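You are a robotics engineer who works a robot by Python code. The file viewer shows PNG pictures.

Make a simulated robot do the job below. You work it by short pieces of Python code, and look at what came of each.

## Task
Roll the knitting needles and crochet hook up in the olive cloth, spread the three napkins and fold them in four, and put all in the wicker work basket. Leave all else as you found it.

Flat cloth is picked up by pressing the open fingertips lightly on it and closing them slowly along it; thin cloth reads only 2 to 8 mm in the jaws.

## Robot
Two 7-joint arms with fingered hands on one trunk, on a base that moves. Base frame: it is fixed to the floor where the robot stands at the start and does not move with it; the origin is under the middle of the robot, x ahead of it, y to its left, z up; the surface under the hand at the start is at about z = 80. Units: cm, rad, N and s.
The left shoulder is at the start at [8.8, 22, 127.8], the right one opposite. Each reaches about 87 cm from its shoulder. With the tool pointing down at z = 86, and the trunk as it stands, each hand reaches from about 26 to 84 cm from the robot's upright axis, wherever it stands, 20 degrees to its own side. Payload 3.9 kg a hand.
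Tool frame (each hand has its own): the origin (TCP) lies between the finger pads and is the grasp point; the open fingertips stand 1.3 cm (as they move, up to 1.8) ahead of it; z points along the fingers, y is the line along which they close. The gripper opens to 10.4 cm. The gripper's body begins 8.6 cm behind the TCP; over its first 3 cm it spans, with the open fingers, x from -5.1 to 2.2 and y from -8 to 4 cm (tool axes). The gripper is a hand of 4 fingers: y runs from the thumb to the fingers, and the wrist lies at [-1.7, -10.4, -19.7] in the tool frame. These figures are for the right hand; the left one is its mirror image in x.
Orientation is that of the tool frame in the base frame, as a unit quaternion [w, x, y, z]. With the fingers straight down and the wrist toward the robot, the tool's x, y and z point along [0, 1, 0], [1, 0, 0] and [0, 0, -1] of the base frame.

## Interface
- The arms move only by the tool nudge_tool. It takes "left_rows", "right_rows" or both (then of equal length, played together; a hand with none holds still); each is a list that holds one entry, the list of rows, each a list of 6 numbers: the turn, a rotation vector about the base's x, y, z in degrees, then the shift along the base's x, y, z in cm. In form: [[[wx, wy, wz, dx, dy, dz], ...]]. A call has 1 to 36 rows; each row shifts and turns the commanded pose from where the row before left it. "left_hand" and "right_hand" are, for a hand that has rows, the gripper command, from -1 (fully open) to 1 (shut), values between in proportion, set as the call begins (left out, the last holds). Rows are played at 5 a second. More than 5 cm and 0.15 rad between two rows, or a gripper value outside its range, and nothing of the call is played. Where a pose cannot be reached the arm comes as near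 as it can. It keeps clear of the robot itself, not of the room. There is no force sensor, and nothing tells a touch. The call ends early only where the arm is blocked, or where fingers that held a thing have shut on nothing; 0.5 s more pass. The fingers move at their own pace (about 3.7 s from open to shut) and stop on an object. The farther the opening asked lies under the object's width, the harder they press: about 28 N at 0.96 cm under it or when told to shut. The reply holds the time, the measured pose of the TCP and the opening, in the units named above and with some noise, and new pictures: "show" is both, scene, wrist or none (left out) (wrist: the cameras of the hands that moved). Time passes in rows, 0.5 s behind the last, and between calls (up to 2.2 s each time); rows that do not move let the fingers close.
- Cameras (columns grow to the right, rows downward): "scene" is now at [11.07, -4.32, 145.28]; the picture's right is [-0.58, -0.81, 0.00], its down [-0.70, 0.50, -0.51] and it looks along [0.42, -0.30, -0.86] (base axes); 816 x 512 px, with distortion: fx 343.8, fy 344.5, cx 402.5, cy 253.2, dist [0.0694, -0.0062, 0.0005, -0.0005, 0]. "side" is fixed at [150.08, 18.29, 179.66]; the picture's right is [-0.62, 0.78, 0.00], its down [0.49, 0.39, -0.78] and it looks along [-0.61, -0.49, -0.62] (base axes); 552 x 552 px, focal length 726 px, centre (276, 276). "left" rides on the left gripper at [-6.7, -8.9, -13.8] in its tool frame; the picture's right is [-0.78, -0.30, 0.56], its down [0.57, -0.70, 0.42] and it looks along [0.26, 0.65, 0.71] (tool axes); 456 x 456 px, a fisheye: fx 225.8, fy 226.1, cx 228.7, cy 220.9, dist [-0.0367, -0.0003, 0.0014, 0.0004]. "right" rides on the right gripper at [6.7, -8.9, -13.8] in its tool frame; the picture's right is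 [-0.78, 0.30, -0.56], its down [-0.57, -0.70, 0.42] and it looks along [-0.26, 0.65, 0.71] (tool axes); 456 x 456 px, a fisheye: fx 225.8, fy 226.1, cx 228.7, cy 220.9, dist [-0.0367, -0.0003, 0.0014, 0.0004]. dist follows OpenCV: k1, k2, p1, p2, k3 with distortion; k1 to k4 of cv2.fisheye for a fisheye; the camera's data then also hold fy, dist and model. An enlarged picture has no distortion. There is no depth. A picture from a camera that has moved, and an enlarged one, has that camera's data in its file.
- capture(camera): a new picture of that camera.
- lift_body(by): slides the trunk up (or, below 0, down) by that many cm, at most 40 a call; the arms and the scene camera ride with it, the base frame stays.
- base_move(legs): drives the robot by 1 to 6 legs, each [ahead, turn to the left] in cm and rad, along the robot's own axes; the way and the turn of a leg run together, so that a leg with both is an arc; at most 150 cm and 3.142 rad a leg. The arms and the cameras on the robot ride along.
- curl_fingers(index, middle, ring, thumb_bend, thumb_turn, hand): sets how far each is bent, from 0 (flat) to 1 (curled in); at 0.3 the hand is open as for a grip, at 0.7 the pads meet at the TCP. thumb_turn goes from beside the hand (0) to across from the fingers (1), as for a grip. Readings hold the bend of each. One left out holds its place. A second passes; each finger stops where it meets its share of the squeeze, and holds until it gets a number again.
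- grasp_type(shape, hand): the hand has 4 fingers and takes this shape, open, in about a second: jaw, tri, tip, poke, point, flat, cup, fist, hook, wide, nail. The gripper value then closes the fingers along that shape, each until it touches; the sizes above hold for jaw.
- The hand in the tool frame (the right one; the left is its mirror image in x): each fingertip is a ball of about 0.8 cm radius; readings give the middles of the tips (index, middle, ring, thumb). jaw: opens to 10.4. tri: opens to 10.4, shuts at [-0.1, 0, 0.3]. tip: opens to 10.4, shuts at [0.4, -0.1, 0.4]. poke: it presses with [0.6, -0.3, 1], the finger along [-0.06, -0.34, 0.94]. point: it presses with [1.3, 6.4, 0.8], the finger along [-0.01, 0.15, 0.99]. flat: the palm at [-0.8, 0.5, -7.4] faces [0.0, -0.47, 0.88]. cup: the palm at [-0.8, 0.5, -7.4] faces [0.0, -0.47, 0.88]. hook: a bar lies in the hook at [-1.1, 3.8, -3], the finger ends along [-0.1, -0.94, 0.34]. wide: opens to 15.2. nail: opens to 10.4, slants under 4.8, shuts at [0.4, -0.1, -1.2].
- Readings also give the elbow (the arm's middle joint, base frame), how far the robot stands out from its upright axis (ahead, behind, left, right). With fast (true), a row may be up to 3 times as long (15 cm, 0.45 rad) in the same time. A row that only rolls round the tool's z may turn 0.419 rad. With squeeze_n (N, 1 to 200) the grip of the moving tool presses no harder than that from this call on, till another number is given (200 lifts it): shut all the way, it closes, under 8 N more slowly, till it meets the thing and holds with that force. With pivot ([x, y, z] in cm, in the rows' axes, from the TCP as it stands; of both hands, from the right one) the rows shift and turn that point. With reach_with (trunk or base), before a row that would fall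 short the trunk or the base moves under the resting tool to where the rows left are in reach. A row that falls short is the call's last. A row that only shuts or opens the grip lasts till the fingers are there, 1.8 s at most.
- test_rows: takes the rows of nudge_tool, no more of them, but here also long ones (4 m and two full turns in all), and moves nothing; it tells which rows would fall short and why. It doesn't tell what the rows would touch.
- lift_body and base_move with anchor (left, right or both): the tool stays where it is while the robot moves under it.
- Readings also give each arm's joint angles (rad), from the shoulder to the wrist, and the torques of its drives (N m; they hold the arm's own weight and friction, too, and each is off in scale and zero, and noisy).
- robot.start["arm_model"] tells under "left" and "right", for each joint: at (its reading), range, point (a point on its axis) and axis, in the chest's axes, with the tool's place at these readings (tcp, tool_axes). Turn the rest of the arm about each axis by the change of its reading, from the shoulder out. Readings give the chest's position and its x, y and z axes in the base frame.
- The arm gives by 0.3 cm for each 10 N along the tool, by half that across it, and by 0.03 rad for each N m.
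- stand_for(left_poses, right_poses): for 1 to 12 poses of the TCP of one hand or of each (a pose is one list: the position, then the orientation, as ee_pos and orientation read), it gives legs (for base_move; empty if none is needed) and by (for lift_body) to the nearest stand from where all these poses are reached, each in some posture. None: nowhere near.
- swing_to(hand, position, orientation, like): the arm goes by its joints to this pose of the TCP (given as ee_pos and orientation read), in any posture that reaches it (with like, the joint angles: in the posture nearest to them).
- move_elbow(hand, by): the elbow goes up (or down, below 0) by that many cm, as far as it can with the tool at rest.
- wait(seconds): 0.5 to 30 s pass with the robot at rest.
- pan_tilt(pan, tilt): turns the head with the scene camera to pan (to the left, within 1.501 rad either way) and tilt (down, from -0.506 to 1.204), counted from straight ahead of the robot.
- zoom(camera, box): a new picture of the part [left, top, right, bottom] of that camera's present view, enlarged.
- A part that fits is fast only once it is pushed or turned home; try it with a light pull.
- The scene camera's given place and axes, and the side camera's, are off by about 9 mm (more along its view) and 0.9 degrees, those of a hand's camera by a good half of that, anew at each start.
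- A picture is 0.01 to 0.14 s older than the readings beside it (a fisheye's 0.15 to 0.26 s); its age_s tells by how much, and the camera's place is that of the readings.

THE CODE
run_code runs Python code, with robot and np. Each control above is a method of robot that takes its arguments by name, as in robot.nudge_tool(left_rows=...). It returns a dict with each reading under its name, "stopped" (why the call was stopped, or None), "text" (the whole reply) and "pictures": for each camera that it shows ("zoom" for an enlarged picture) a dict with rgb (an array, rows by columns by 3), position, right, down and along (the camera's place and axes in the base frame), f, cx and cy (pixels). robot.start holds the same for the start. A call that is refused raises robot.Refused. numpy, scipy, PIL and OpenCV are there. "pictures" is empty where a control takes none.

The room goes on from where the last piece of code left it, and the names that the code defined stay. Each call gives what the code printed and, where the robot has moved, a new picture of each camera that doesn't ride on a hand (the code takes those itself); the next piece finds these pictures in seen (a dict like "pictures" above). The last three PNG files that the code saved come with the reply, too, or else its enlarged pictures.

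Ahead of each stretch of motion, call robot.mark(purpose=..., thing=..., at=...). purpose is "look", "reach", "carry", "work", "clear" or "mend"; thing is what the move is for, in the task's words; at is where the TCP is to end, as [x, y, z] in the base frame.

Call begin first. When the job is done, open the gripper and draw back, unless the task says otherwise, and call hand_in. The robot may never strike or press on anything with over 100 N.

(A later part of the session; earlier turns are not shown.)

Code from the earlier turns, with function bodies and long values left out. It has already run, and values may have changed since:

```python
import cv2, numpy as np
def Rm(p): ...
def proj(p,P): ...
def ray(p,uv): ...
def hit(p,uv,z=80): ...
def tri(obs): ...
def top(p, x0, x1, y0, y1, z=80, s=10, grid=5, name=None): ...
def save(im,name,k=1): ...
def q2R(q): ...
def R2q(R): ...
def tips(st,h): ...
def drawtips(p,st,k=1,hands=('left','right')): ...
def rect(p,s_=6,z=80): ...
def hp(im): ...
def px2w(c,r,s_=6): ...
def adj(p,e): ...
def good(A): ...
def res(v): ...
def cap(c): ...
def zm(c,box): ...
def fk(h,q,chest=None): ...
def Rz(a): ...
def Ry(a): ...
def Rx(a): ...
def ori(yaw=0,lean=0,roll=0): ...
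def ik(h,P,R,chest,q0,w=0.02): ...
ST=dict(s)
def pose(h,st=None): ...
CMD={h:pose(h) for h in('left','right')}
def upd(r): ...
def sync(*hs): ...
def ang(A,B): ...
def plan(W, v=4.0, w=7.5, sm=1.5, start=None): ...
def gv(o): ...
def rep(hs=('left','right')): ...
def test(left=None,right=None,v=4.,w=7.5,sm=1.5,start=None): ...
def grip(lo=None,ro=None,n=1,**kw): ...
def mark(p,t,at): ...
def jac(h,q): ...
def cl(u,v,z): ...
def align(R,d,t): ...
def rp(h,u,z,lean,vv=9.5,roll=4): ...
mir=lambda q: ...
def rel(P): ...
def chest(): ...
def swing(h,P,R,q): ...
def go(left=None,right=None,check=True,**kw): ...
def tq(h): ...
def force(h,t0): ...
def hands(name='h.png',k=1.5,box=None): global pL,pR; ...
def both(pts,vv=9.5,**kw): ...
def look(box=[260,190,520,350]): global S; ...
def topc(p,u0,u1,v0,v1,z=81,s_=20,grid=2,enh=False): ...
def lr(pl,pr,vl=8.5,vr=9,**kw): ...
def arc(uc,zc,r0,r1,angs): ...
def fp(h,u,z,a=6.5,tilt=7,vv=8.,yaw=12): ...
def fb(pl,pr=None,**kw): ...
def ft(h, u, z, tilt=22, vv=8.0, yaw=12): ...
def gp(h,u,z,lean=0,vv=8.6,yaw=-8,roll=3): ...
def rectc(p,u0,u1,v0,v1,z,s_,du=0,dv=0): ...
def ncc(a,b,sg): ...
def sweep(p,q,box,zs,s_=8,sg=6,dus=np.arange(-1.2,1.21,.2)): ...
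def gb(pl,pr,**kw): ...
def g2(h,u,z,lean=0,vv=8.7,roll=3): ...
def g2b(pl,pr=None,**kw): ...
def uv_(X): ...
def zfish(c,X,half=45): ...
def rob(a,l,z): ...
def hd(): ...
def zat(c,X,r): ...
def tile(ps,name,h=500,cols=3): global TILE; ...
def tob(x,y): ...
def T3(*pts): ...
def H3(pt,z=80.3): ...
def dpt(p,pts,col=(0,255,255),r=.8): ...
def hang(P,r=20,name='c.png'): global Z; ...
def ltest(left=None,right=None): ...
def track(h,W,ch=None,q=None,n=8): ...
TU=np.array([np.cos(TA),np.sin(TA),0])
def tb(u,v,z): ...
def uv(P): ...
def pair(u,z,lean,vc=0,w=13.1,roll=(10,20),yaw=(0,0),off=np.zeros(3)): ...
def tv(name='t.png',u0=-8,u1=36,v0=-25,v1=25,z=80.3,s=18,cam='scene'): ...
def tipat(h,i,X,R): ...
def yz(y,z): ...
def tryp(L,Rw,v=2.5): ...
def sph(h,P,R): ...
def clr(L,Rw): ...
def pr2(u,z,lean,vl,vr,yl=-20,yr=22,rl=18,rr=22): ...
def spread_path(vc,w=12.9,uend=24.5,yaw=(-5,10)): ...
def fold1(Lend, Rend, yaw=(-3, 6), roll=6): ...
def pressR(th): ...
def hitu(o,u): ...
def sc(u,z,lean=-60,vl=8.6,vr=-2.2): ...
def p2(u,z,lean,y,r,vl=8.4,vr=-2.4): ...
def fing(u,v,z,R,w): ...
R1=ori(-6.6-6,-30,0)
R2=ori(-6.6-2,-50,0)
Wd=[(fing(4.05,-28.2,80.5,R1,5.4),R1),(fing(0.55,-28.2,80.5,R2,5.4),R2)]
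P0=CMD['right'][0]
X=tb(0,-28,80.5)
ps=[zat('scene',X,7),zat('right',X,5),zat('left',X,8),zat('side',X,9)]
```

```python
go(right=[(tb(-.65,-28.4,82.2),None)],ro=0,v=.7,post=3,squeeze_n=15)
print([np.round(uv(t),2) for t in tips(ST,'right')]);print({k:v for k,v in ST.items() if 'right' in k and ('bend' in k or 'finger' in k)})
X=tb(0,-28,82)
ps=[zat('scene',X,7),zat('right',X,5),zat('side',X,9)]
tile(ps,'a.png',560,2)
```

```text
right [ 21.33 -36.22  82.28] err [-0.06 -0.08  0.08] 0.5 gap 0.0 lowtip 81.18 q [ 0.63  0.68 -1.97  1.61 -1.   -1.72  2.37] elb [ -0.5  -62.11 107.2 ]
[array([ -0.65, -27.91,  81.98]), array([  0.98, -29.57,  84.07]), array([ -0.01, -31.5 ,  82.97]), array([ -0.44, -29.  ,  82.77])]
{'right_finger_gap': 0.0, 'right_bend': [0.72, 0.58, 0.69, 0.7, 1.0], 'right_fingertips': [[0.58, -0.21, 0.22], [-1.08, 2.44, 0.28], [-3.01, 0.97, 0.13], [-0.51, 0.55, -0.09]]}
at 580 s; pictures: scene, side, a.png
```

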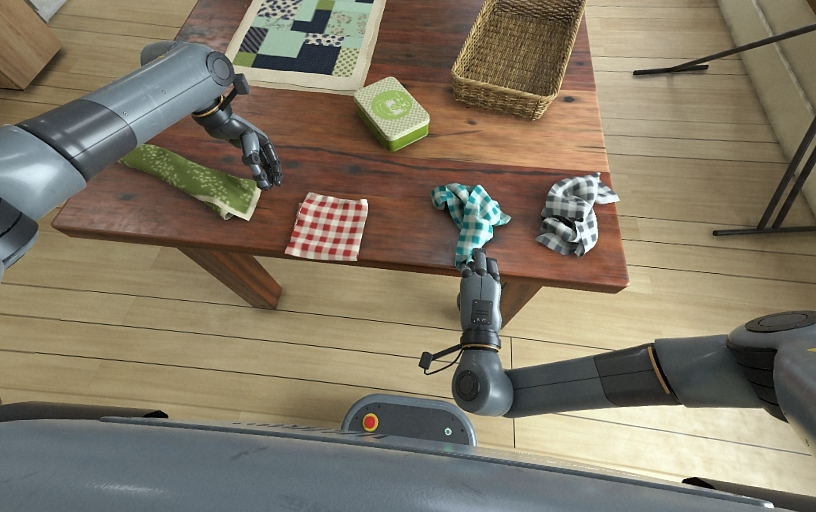

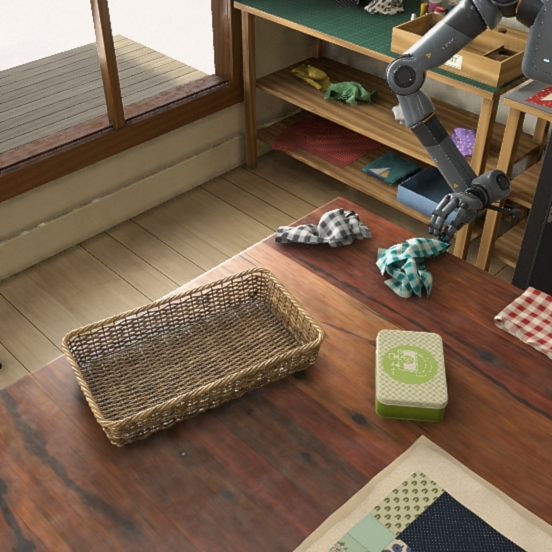

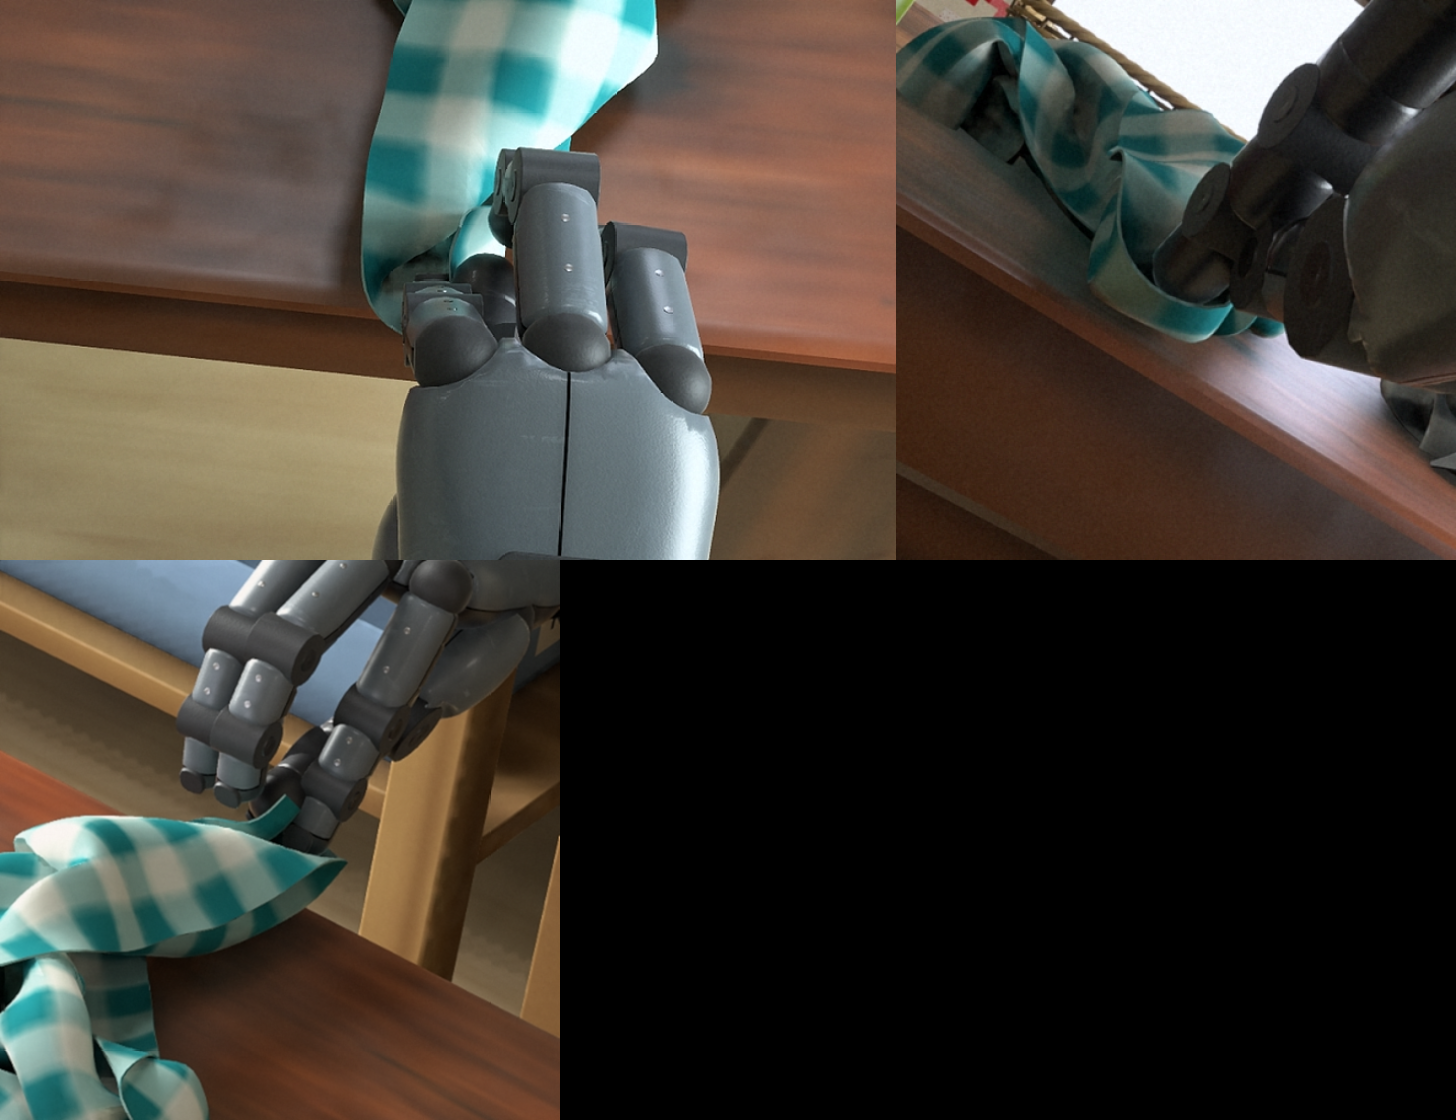

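```python
mark('mend','teal napkin corner',tb(-1.5,-28.4,80.3))
go(right=[(tb(-1.4,-28.4,81.8),None)],v=.8,sm=1,quiet=True)
go(right=[(tb(-1.6,-28.4,81.5),None),(tb(-2.2,-28.4,80.2),ori(-6.6+2,-58,0))],ro=4.8,v=[.12,.5],post=1)
print([np.round(uv(t),2) for t in tips(ST,'right')])
X=tb(0,-28,80)
ps=[zat('scene',X,7),zat('right',X,5),zat('left',X,8),zat('side',X,9)]
tile(ps,'a.png',560,2)
```

```text
right [ 19.82 -36.1   80.32] err [-0.03 -0.14  0.12] 0.5 gap 4.83 lowtip 76.54 q [ 0.55  0.63 -1.96  1.48 -1.11 -1.73  2.43] elb [ -2.09 -61.09 105.38]
[array([ -0.23, -27.46,  82.76]), array([ -0.13, -29.59,  82.83]), array([ -0.27, -31.67,  82.92]), array([ -3.64, -28.6 ,  77.34])]
at 584 s; pictures: scene, side, a.png
```

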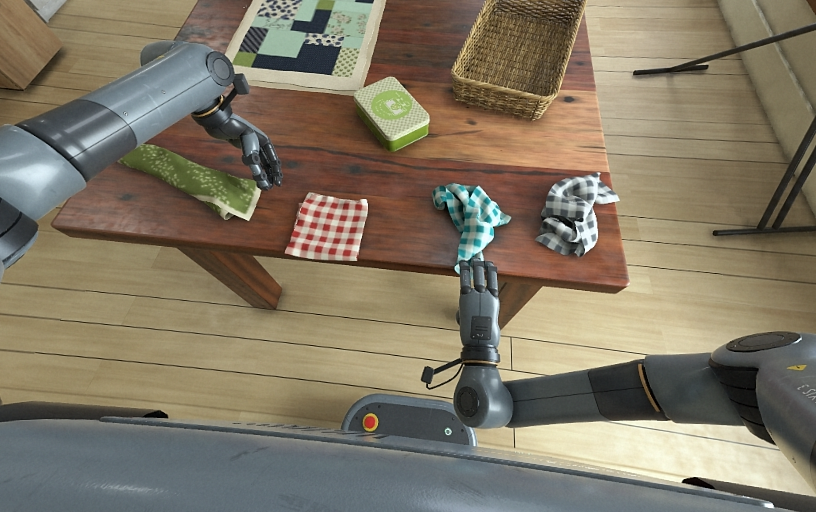

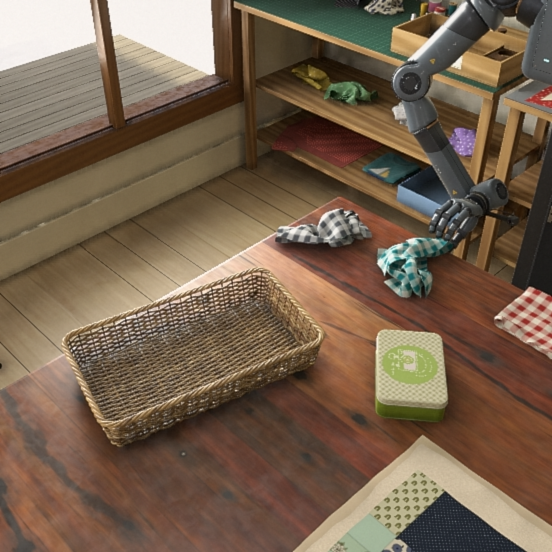

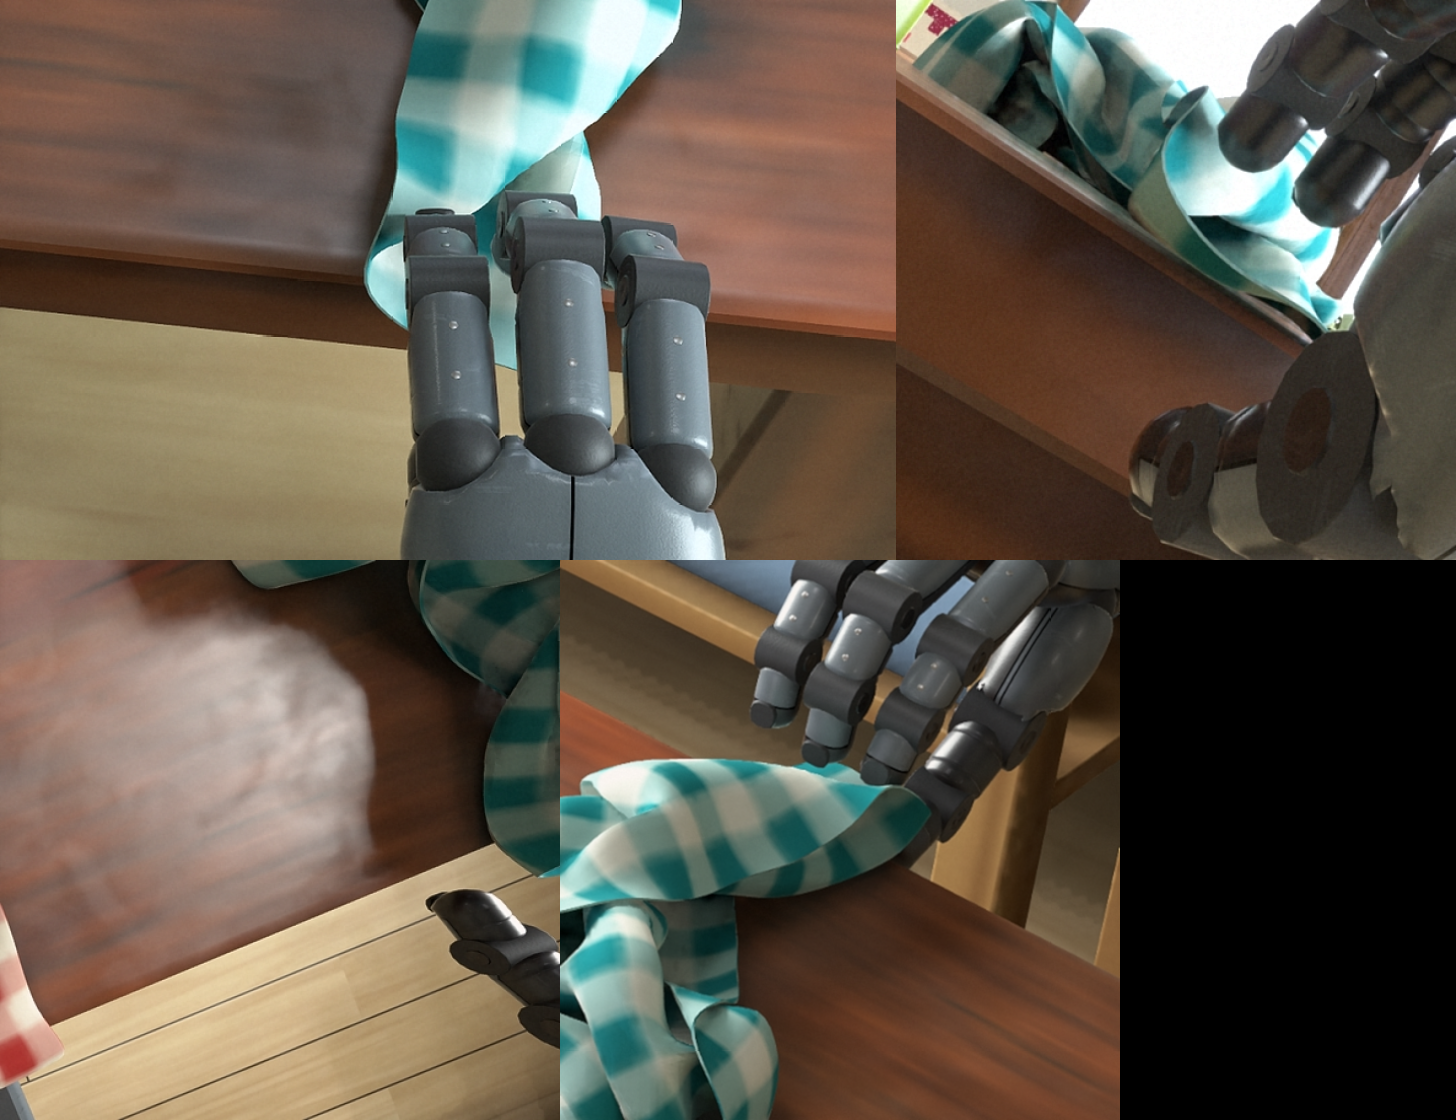

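```python
for px in[(507,365),(400,325),(600,215),(605,285)]:print(uv(hit(*tob(*px),80.6)))
for u in(-2.5,-3.2):print(hitu(tob(1335,322),u),hitu(tob(1240,290),u))
```

```text
[ -2.31 -29.21  80.6 ]
[ -1.52 -26.58  80.6 ]
[  2.   -31.44  80.6 ]
[  0.09 -31.57  80.6 ]
[ -2.5  -30.18  80.51] [ -2.5  -28.35  80.05]
[ -3.2  -29.84  80.5 ] [ -3.2  -28.09  80.06]
at 584 s; pictures: none, as the robot has not moved
```

```python
mark('reach','teal napkin corner',tb(-.9,-29.5,81.2))
Rg=ori(-6.6,-58,0)
go(right=[(tb(-1.8,-29.4,80.6),Rg),(tb(-.85,-29.5,81.2),Rg)],ro=0,v=[.6,.35],sm=1,post=4,squeeze_n=15)
print([np.round(uv(t),2) for t in tips(ST,'right')]);print(ST['right_fingertips'])
X=tb(0,-29,81)
ps=[zat('scene',X,7),zat('right',X,5),zat('side',X,9)]
tile(ps,'a.png',560,2)
```

```text
right [ 20.95 -37.31  81.33] err [-0.11 -0.1   0.13] 0.2 gap 0.0 lowtip 79.86 q [ 0.56  0.67 -1.93  1.51 -1.09 -1.73  2.41] elb [ -2.01 -61.8  106.  ]
[array([ -0.24, -28.88,  81.49]), array([ -0.26, -30.76,  81.38]), array([ -0.94, -32.51,  81.28]), array([ -0.94, -29.67,  80.66])]
[[0.73, 0.51, 0.52], [-1.15, 0.41, 0.56], [-2.89, -0.03, 0.03], [-0.06, -0.56, 0.37]]
at 587 s; pictures: scene, side, a.png
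```

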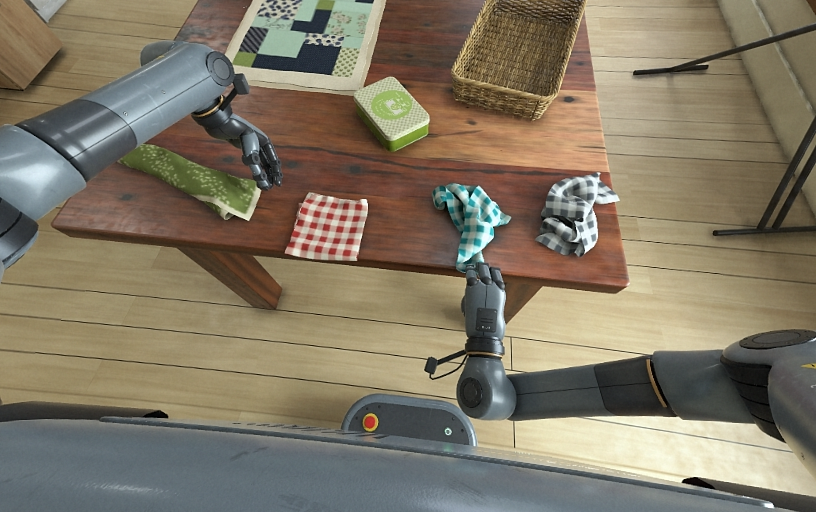

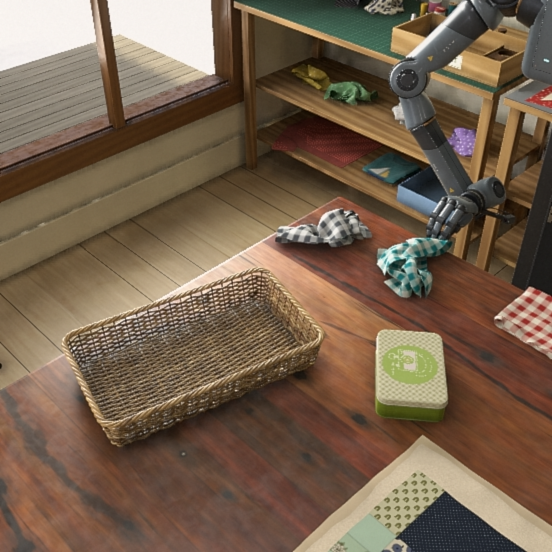

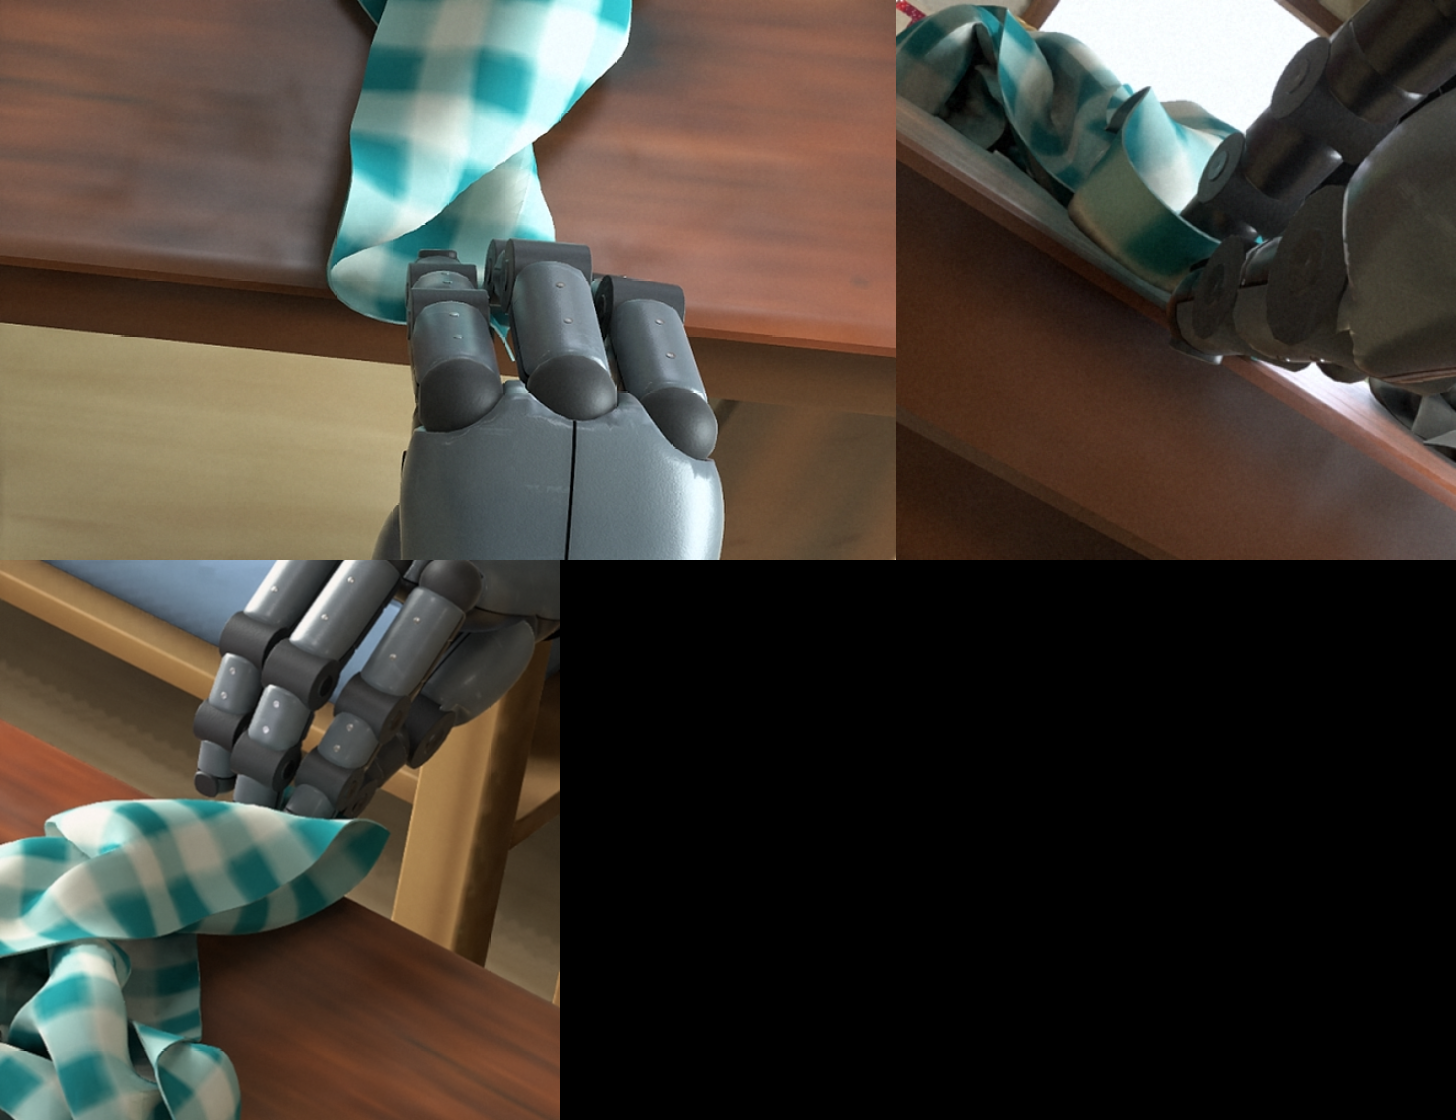

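```python
Rw=[(tb(1,-29.5,90),ori(-6,-45,8)),(tb(6,-30,103),ori(-5,-35,18)),(tb(7,-30,117),ori(-5,-28,25))]
L=[(tb(10,10,92),ori(-8,25,-32)),(tb(6,-2,95),ori(-14,8,-58)),(tb(4,-15,94.5),ori(-20,0,-80))]
print(clr(L,Rw));test(left=L,right=Rw,v=3)
```

```text
[40.5, 30.3, 28.3]
14 right hand would fall short: row 13 (row 13: joint 3, 4 at its end (1 is at the shoulder); short by 0.8 cm and 0.017 rad; another posture of the arm reaches the last pose; with reach_with the robot looks for a place from which the rows are in reach)
left fingertips at the last pose, as now bent (base frame): [[29.0, -24.5, 95.3], [29.2, -24.1, 93.4], [29.5, -23.6, 91.5], [25.9, -22.9, 94.5]]
right fingertips at the last pose, as now bent (base frame): [[29.3, -37.9, 117.2], [29.5, -39.5, 116.4], [29.1, -41.4, 116.0], [28.4, -38.5, 116.5]]
at 587 s; pictures: scene, side
```

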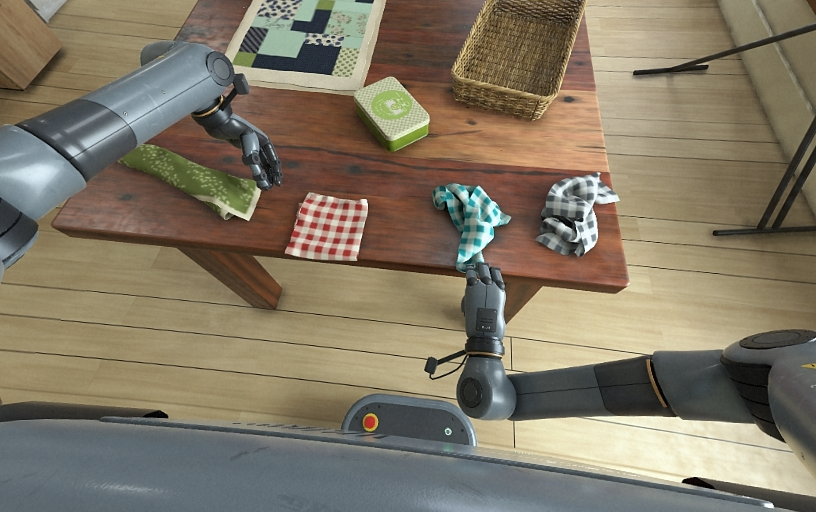

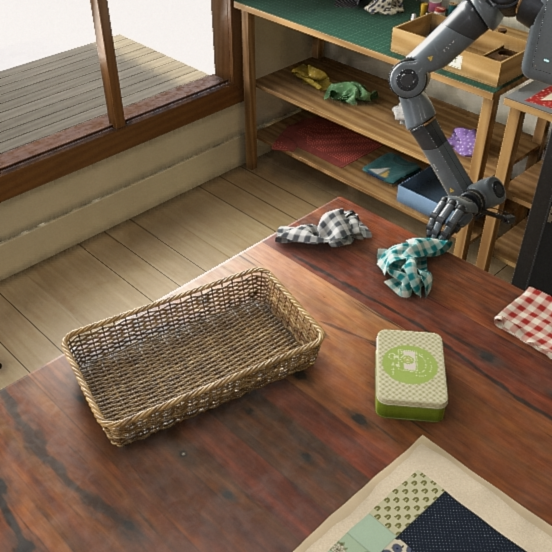

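```python
Rw=[(tb(1,-29.5,90),ori(-6,-42,8)),(tb(7,-30,103),ori(-5,-28,18)),(tb(9,-30,117),ori(-5,-16,25))]
test(left=L,right=Rw,v=3)
mark('work','teal napkin',Rw[-1][0])
go(left=L,right=Rw,lo=3.4,v=3,post=2)
```

```text
14 every row is in reach
left fingertips at the last pose, as now bent (base frame): [[29.0, -24.5, 95.3], [29.1, -24.2, 93.4], [29.4, -23.6, 91.5], [25.8, -23.0, 94.5]]
right fingertips at the last pose, as now bent (base frame): [[31.3, -38.1, 117.1], [31.3, -39.7, 116.2], [30.8, -41.6, 115.9], [30.3, -38.7, 116.6]]
left [ 27.58 -23.41  94.61] err [ 0.03 -0.05  0.11] 0.3 gap 3.51 lowtip 90.67 q [ 0.05  0.73 -0.43  1.87  2.02 -0.65  0.08] elb [ -4.9   16.21 104.51]
right [ 30.67 -38.92 117.09] err [-0.12 -0.08  0.09] 0.1 gap 0.0 lowtip 115.08 q [ 1.82  1.68 -1.96  2.51  0.47 -0.61  1.96] elb [ -8.09 -72.39 138.29]
at 590 s; pictures: scene, side
```

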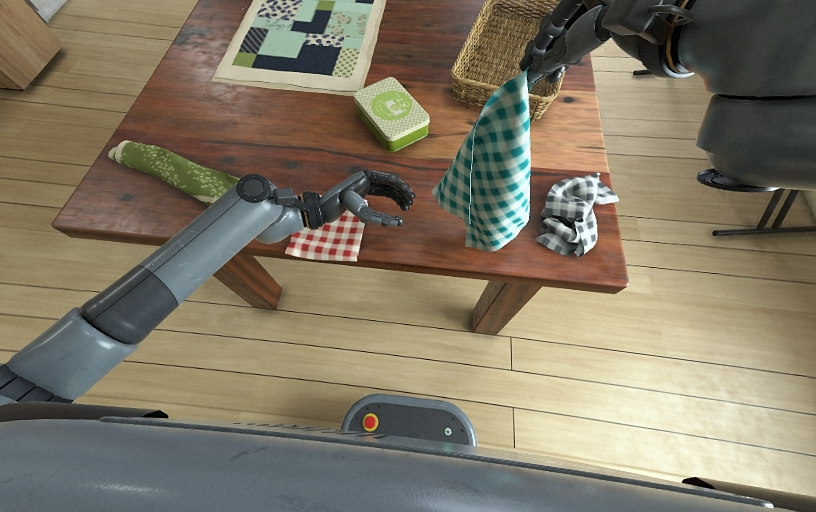

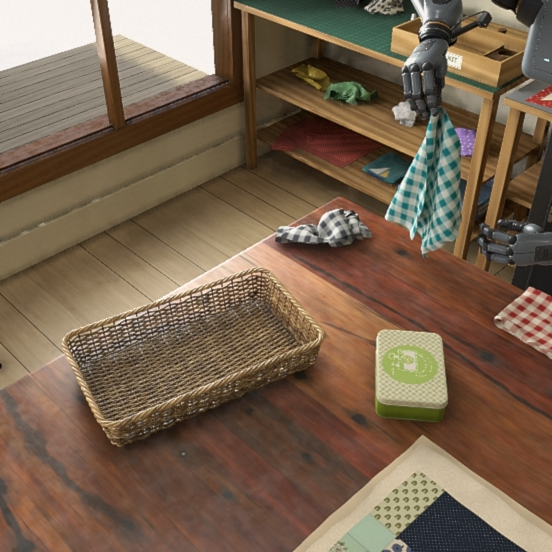

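```python
X=tb(9,-30,98)
ps=[zat('scene',X,17),zat('side',X,20),zat('left',X,22),cap('right')]
tile(ps,'a.png',700,2)
```

```text
at 595 s; pictures: a.png
```

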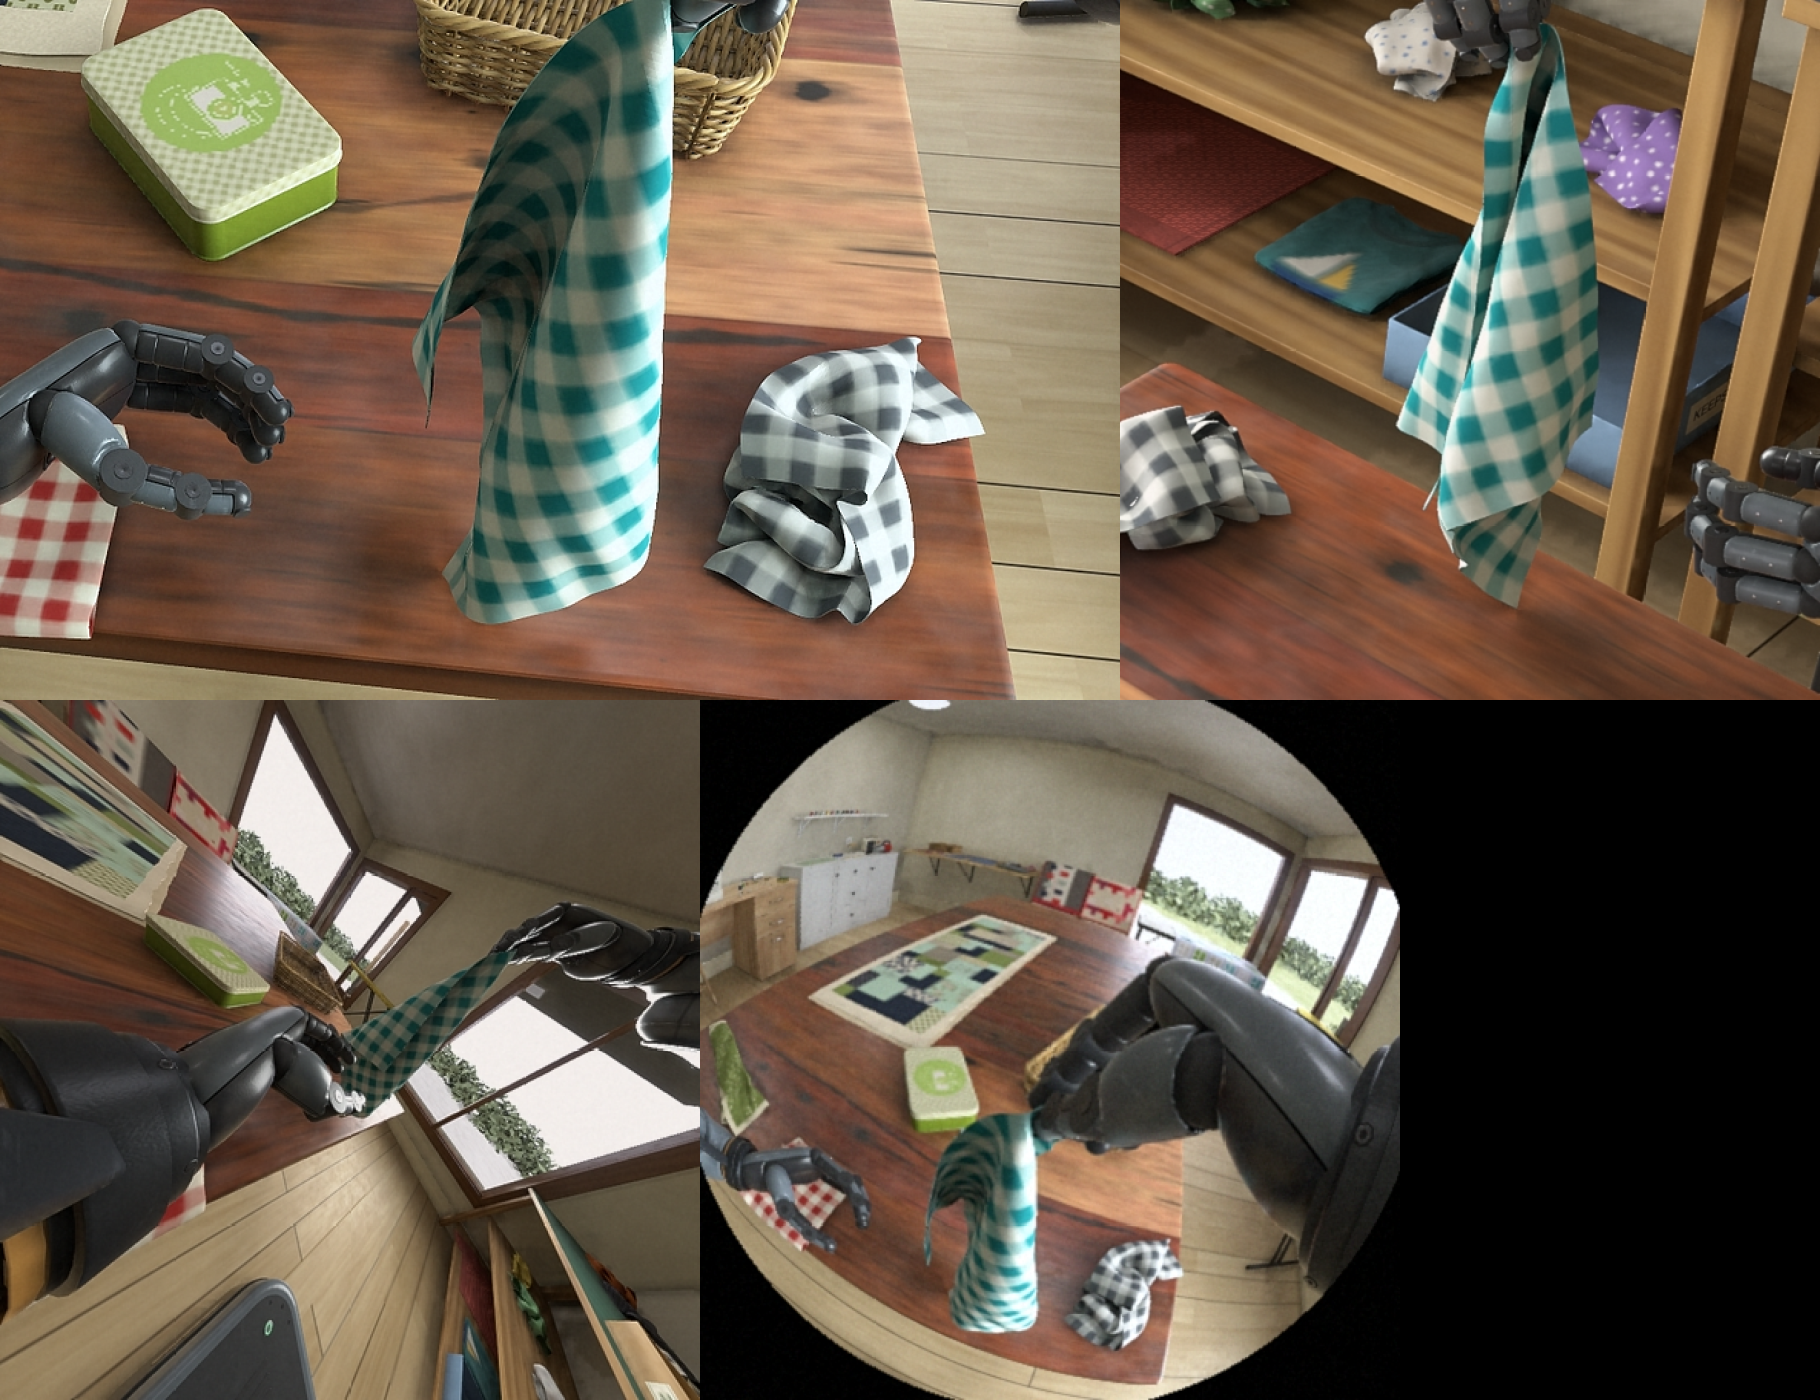

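```python
X=tb(10,-26,95)
ps=[zat('scene',X,12),zat('side',X,13),zat('left',X,9),zat('right',X,9)]
tile(ps,'a.png',700,2)
```

```text
at 596 s; pictures: a.png
```

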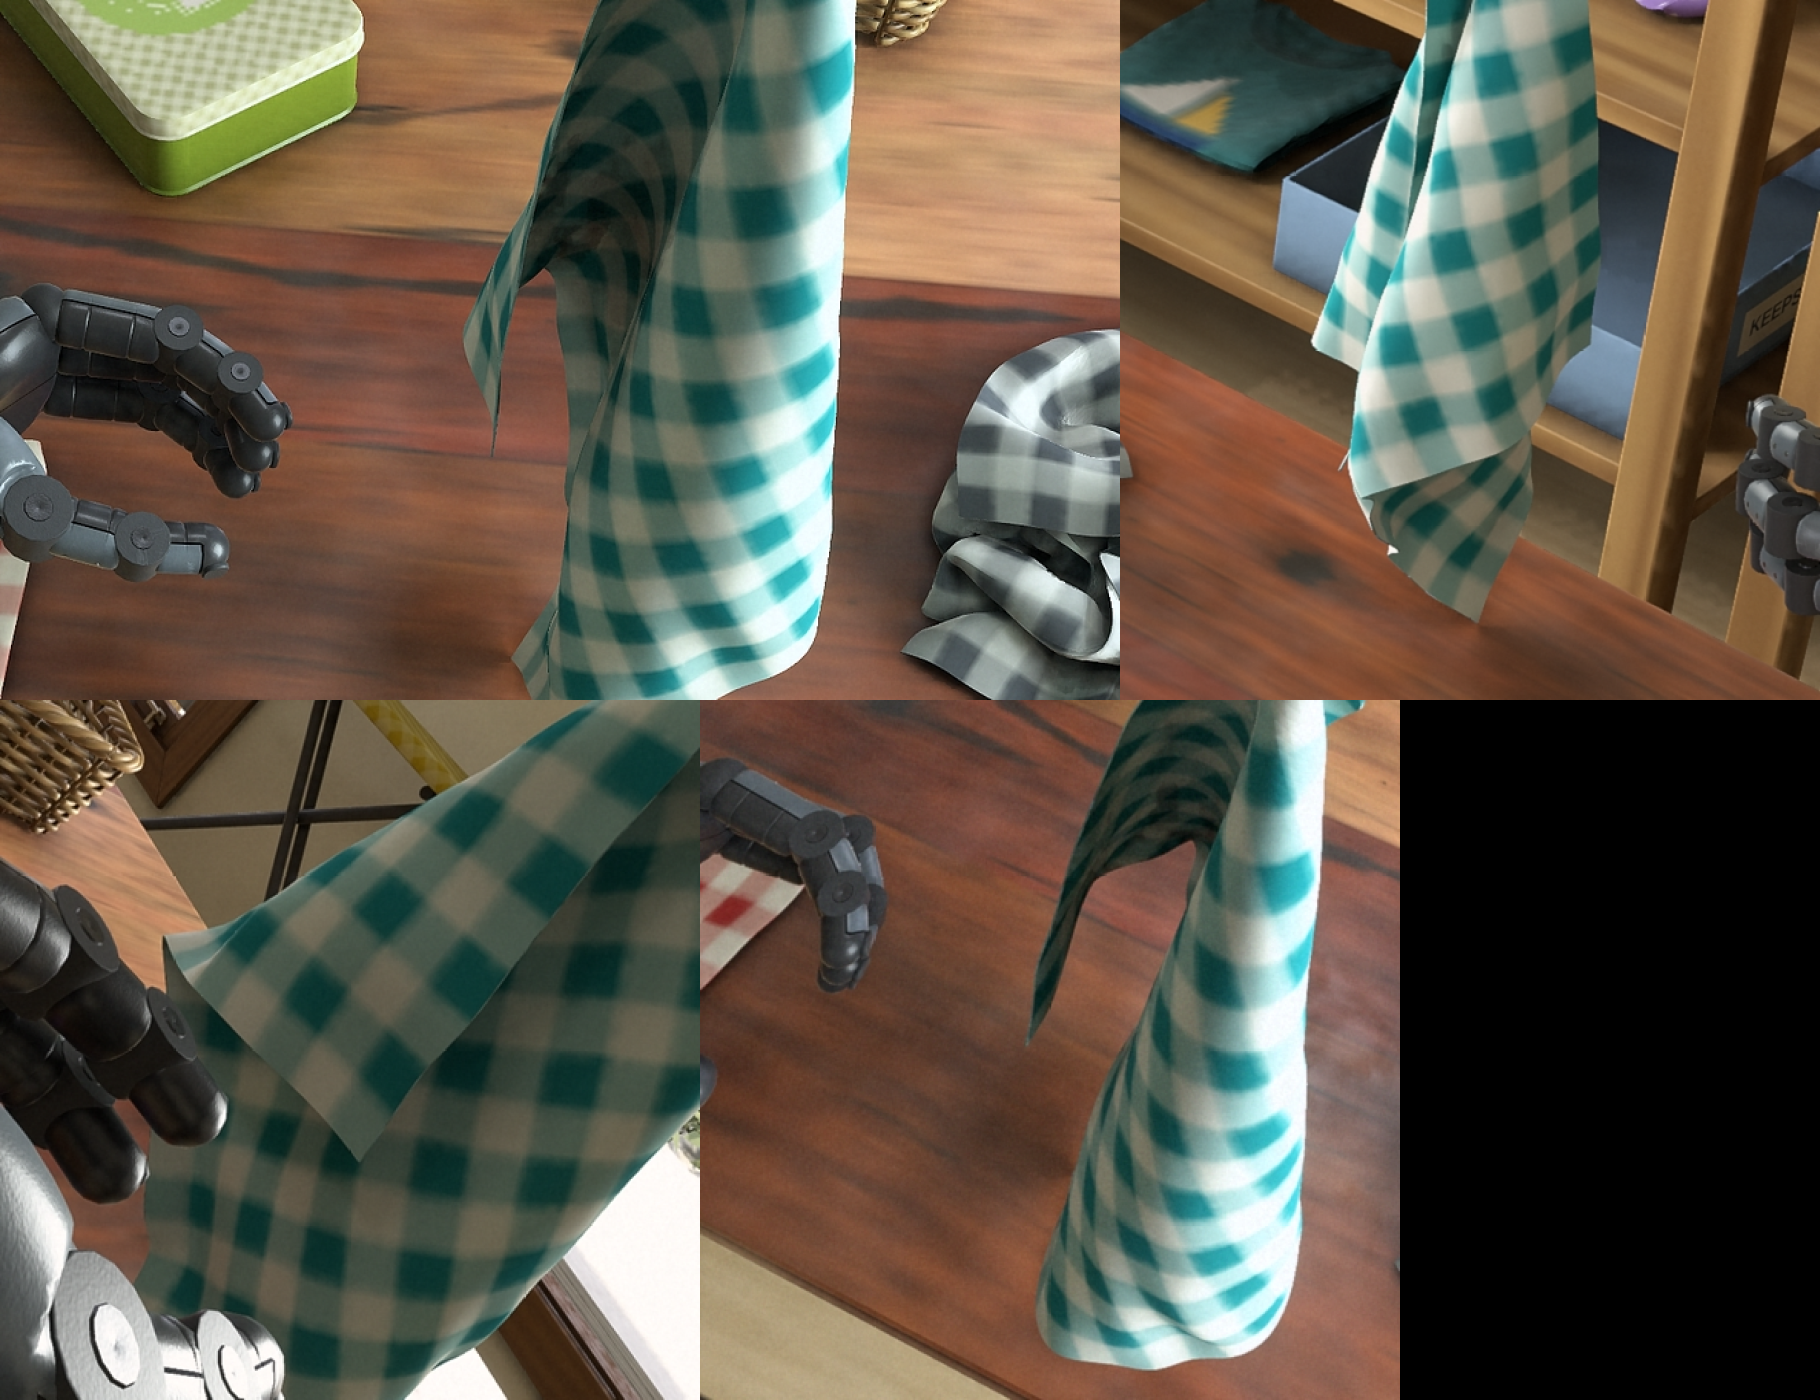

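```python
X,e=T3((493,457),(358,1162),(1027,1047));print('tip',uv(X),e,proj(ps[1],X)*700/552+[1120,0]);Tip=X
for a in [((478,355),(388,1068)),((482,325),(300,1050))]:
    pass
# hem points: intersect left-camera rays with the plane seen edge-on from above
def on_line(o,o2a,o2b):
    p,px=o;d=ray(p,px);q=o2a[0];n=np.cross(ray(q,o2a[1]),ray(q,o2b[1]));t=((q['position']-p['position'])@n)/(d@n);return p['position']+t*d
for px in[(470,1005),(560,905),(250,1050),(190,990)]:
    print(px,uv(on_line(tob(*px),tob(1027,1047),tob(1080,880))))
for yw in(30,45,60,70):
    ltest(left=[(tb(3,-22,93),ori((yw-20)/2,0,-80)),(Tip+[1.5,0,1.5],ori(yw,0,-80))])
```

```text
tip [  6.   -23.97  94.46] [0.38, 0.31, 0.28] [1581.69  344.36]
(470, 1005) [  7.62 -24.29  99.23]
(560, 905) [  8.15 -24.46 102.29]
(250, 1050) [ 10.21 -23.1   94.17]
(190, 990) [ 12.49 -22.47  93.88]
every row is in reach
left fingertips at the last pose, as now bent (base frame): [[32.5, -31.8, 96.8], [32.3, -31.5, 94.9], [32.0, -30.9, 92.8], [28.0, -34.0, 96.0]]
every row is in reach
left fingertips at the last pose, as now bent (base frame): [[32.2, -31.2, 96.8], [32.0, -30.9, 94.9], [31.5, -30.5, 92.8], [28.4, -34.5, 96.0]]
every row is in reach
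left fingertips at the last pose, as now bent (base frame): [[31.8, -30.7, 96.8], [31.5, -30.5, 94.9], [30.9, -30.2, 92.8], [29.0, -34.8, 96.0]]
every row is in reach
left fingertips at the last pose, as now bent (base frame): [[31.4, -30.4, 96.8], [31.1, -30.3, 94.9], [30.5, -30.1, 92.8], [29.4, -35.0, 96.0]]
at 596 s; pictures: scene, side
```

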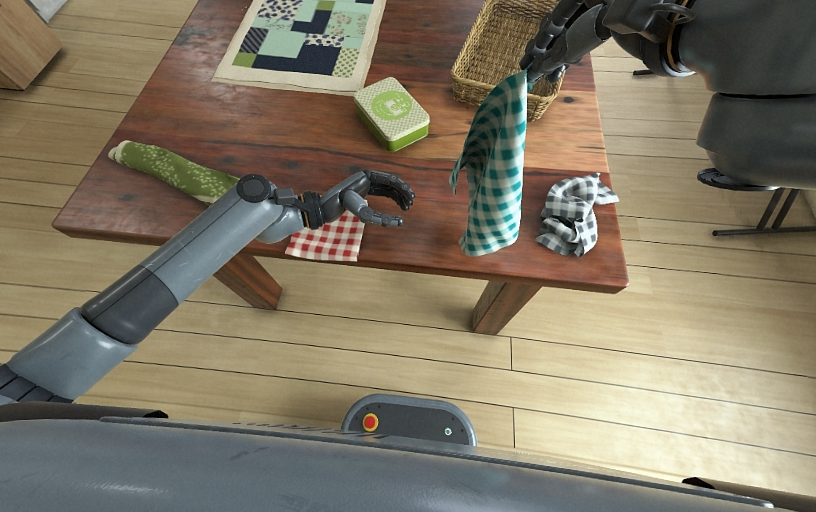

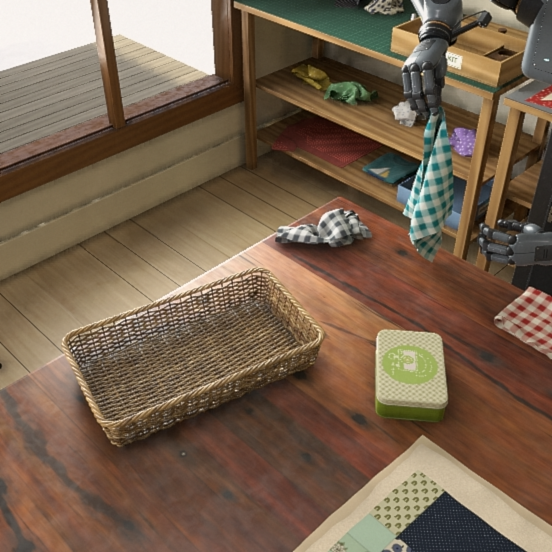

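```python
Rg=ori(62,0,-87)
L=[(tb(0.5,-19,95.5),ori(22,0,-84)),(tb(2.0,-24.0,96),ori(58,0,-87)),(tb(8.0,-23.7,96),Rg)]
test(left=L,v=[3,2.5,1.8],w=8)
mark('reach','teal napkin second corner',L[-1][0])
go(left=L,v=[3,2.5,1.8],w=8,post=1)
```

```text
15 every row is in reach
left fingertips at the last pose, as now bent (base frame): [[32.1, -30.5, 96.9], [32.1, -30.5, 94.9], [31.7, -30.3, 92.8], [29.6, -34.8, 96.0]]
left [ 30.62 -32.51  96.04] err [ 0.1  -0.05  0.04] 0.4 gap 3.51 lowtip 92.07 q [ 0.12  0.16 -1.    1.83  1.84  1.34 -0.22] elb [-5.4  -0.11 98.08]
at 600 s; pictures: scene, side
```

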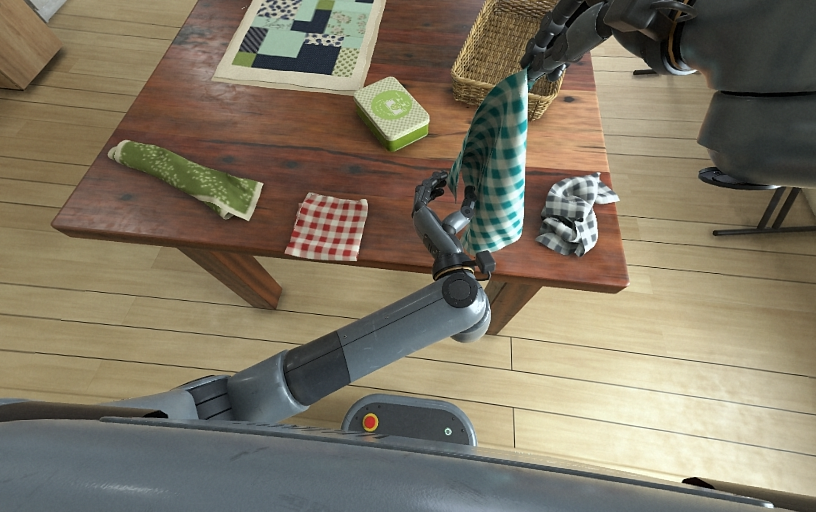

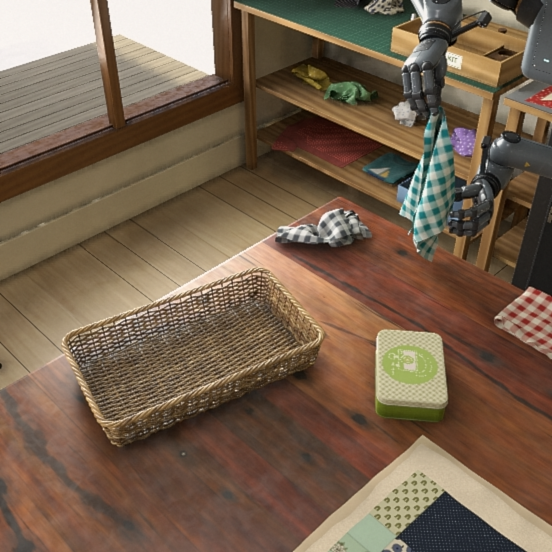

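```python
X=pose('left')[0]
ps=[zat('scene',X,7),zat('side',X,8),zat('left',X,6),zat('right',X,6)]
ps=[dpt(p,[X],r=.2) for p in ps]
tile(ps,'a.png',600,2)
```

```text
at 600 s; pictures: a.png
```

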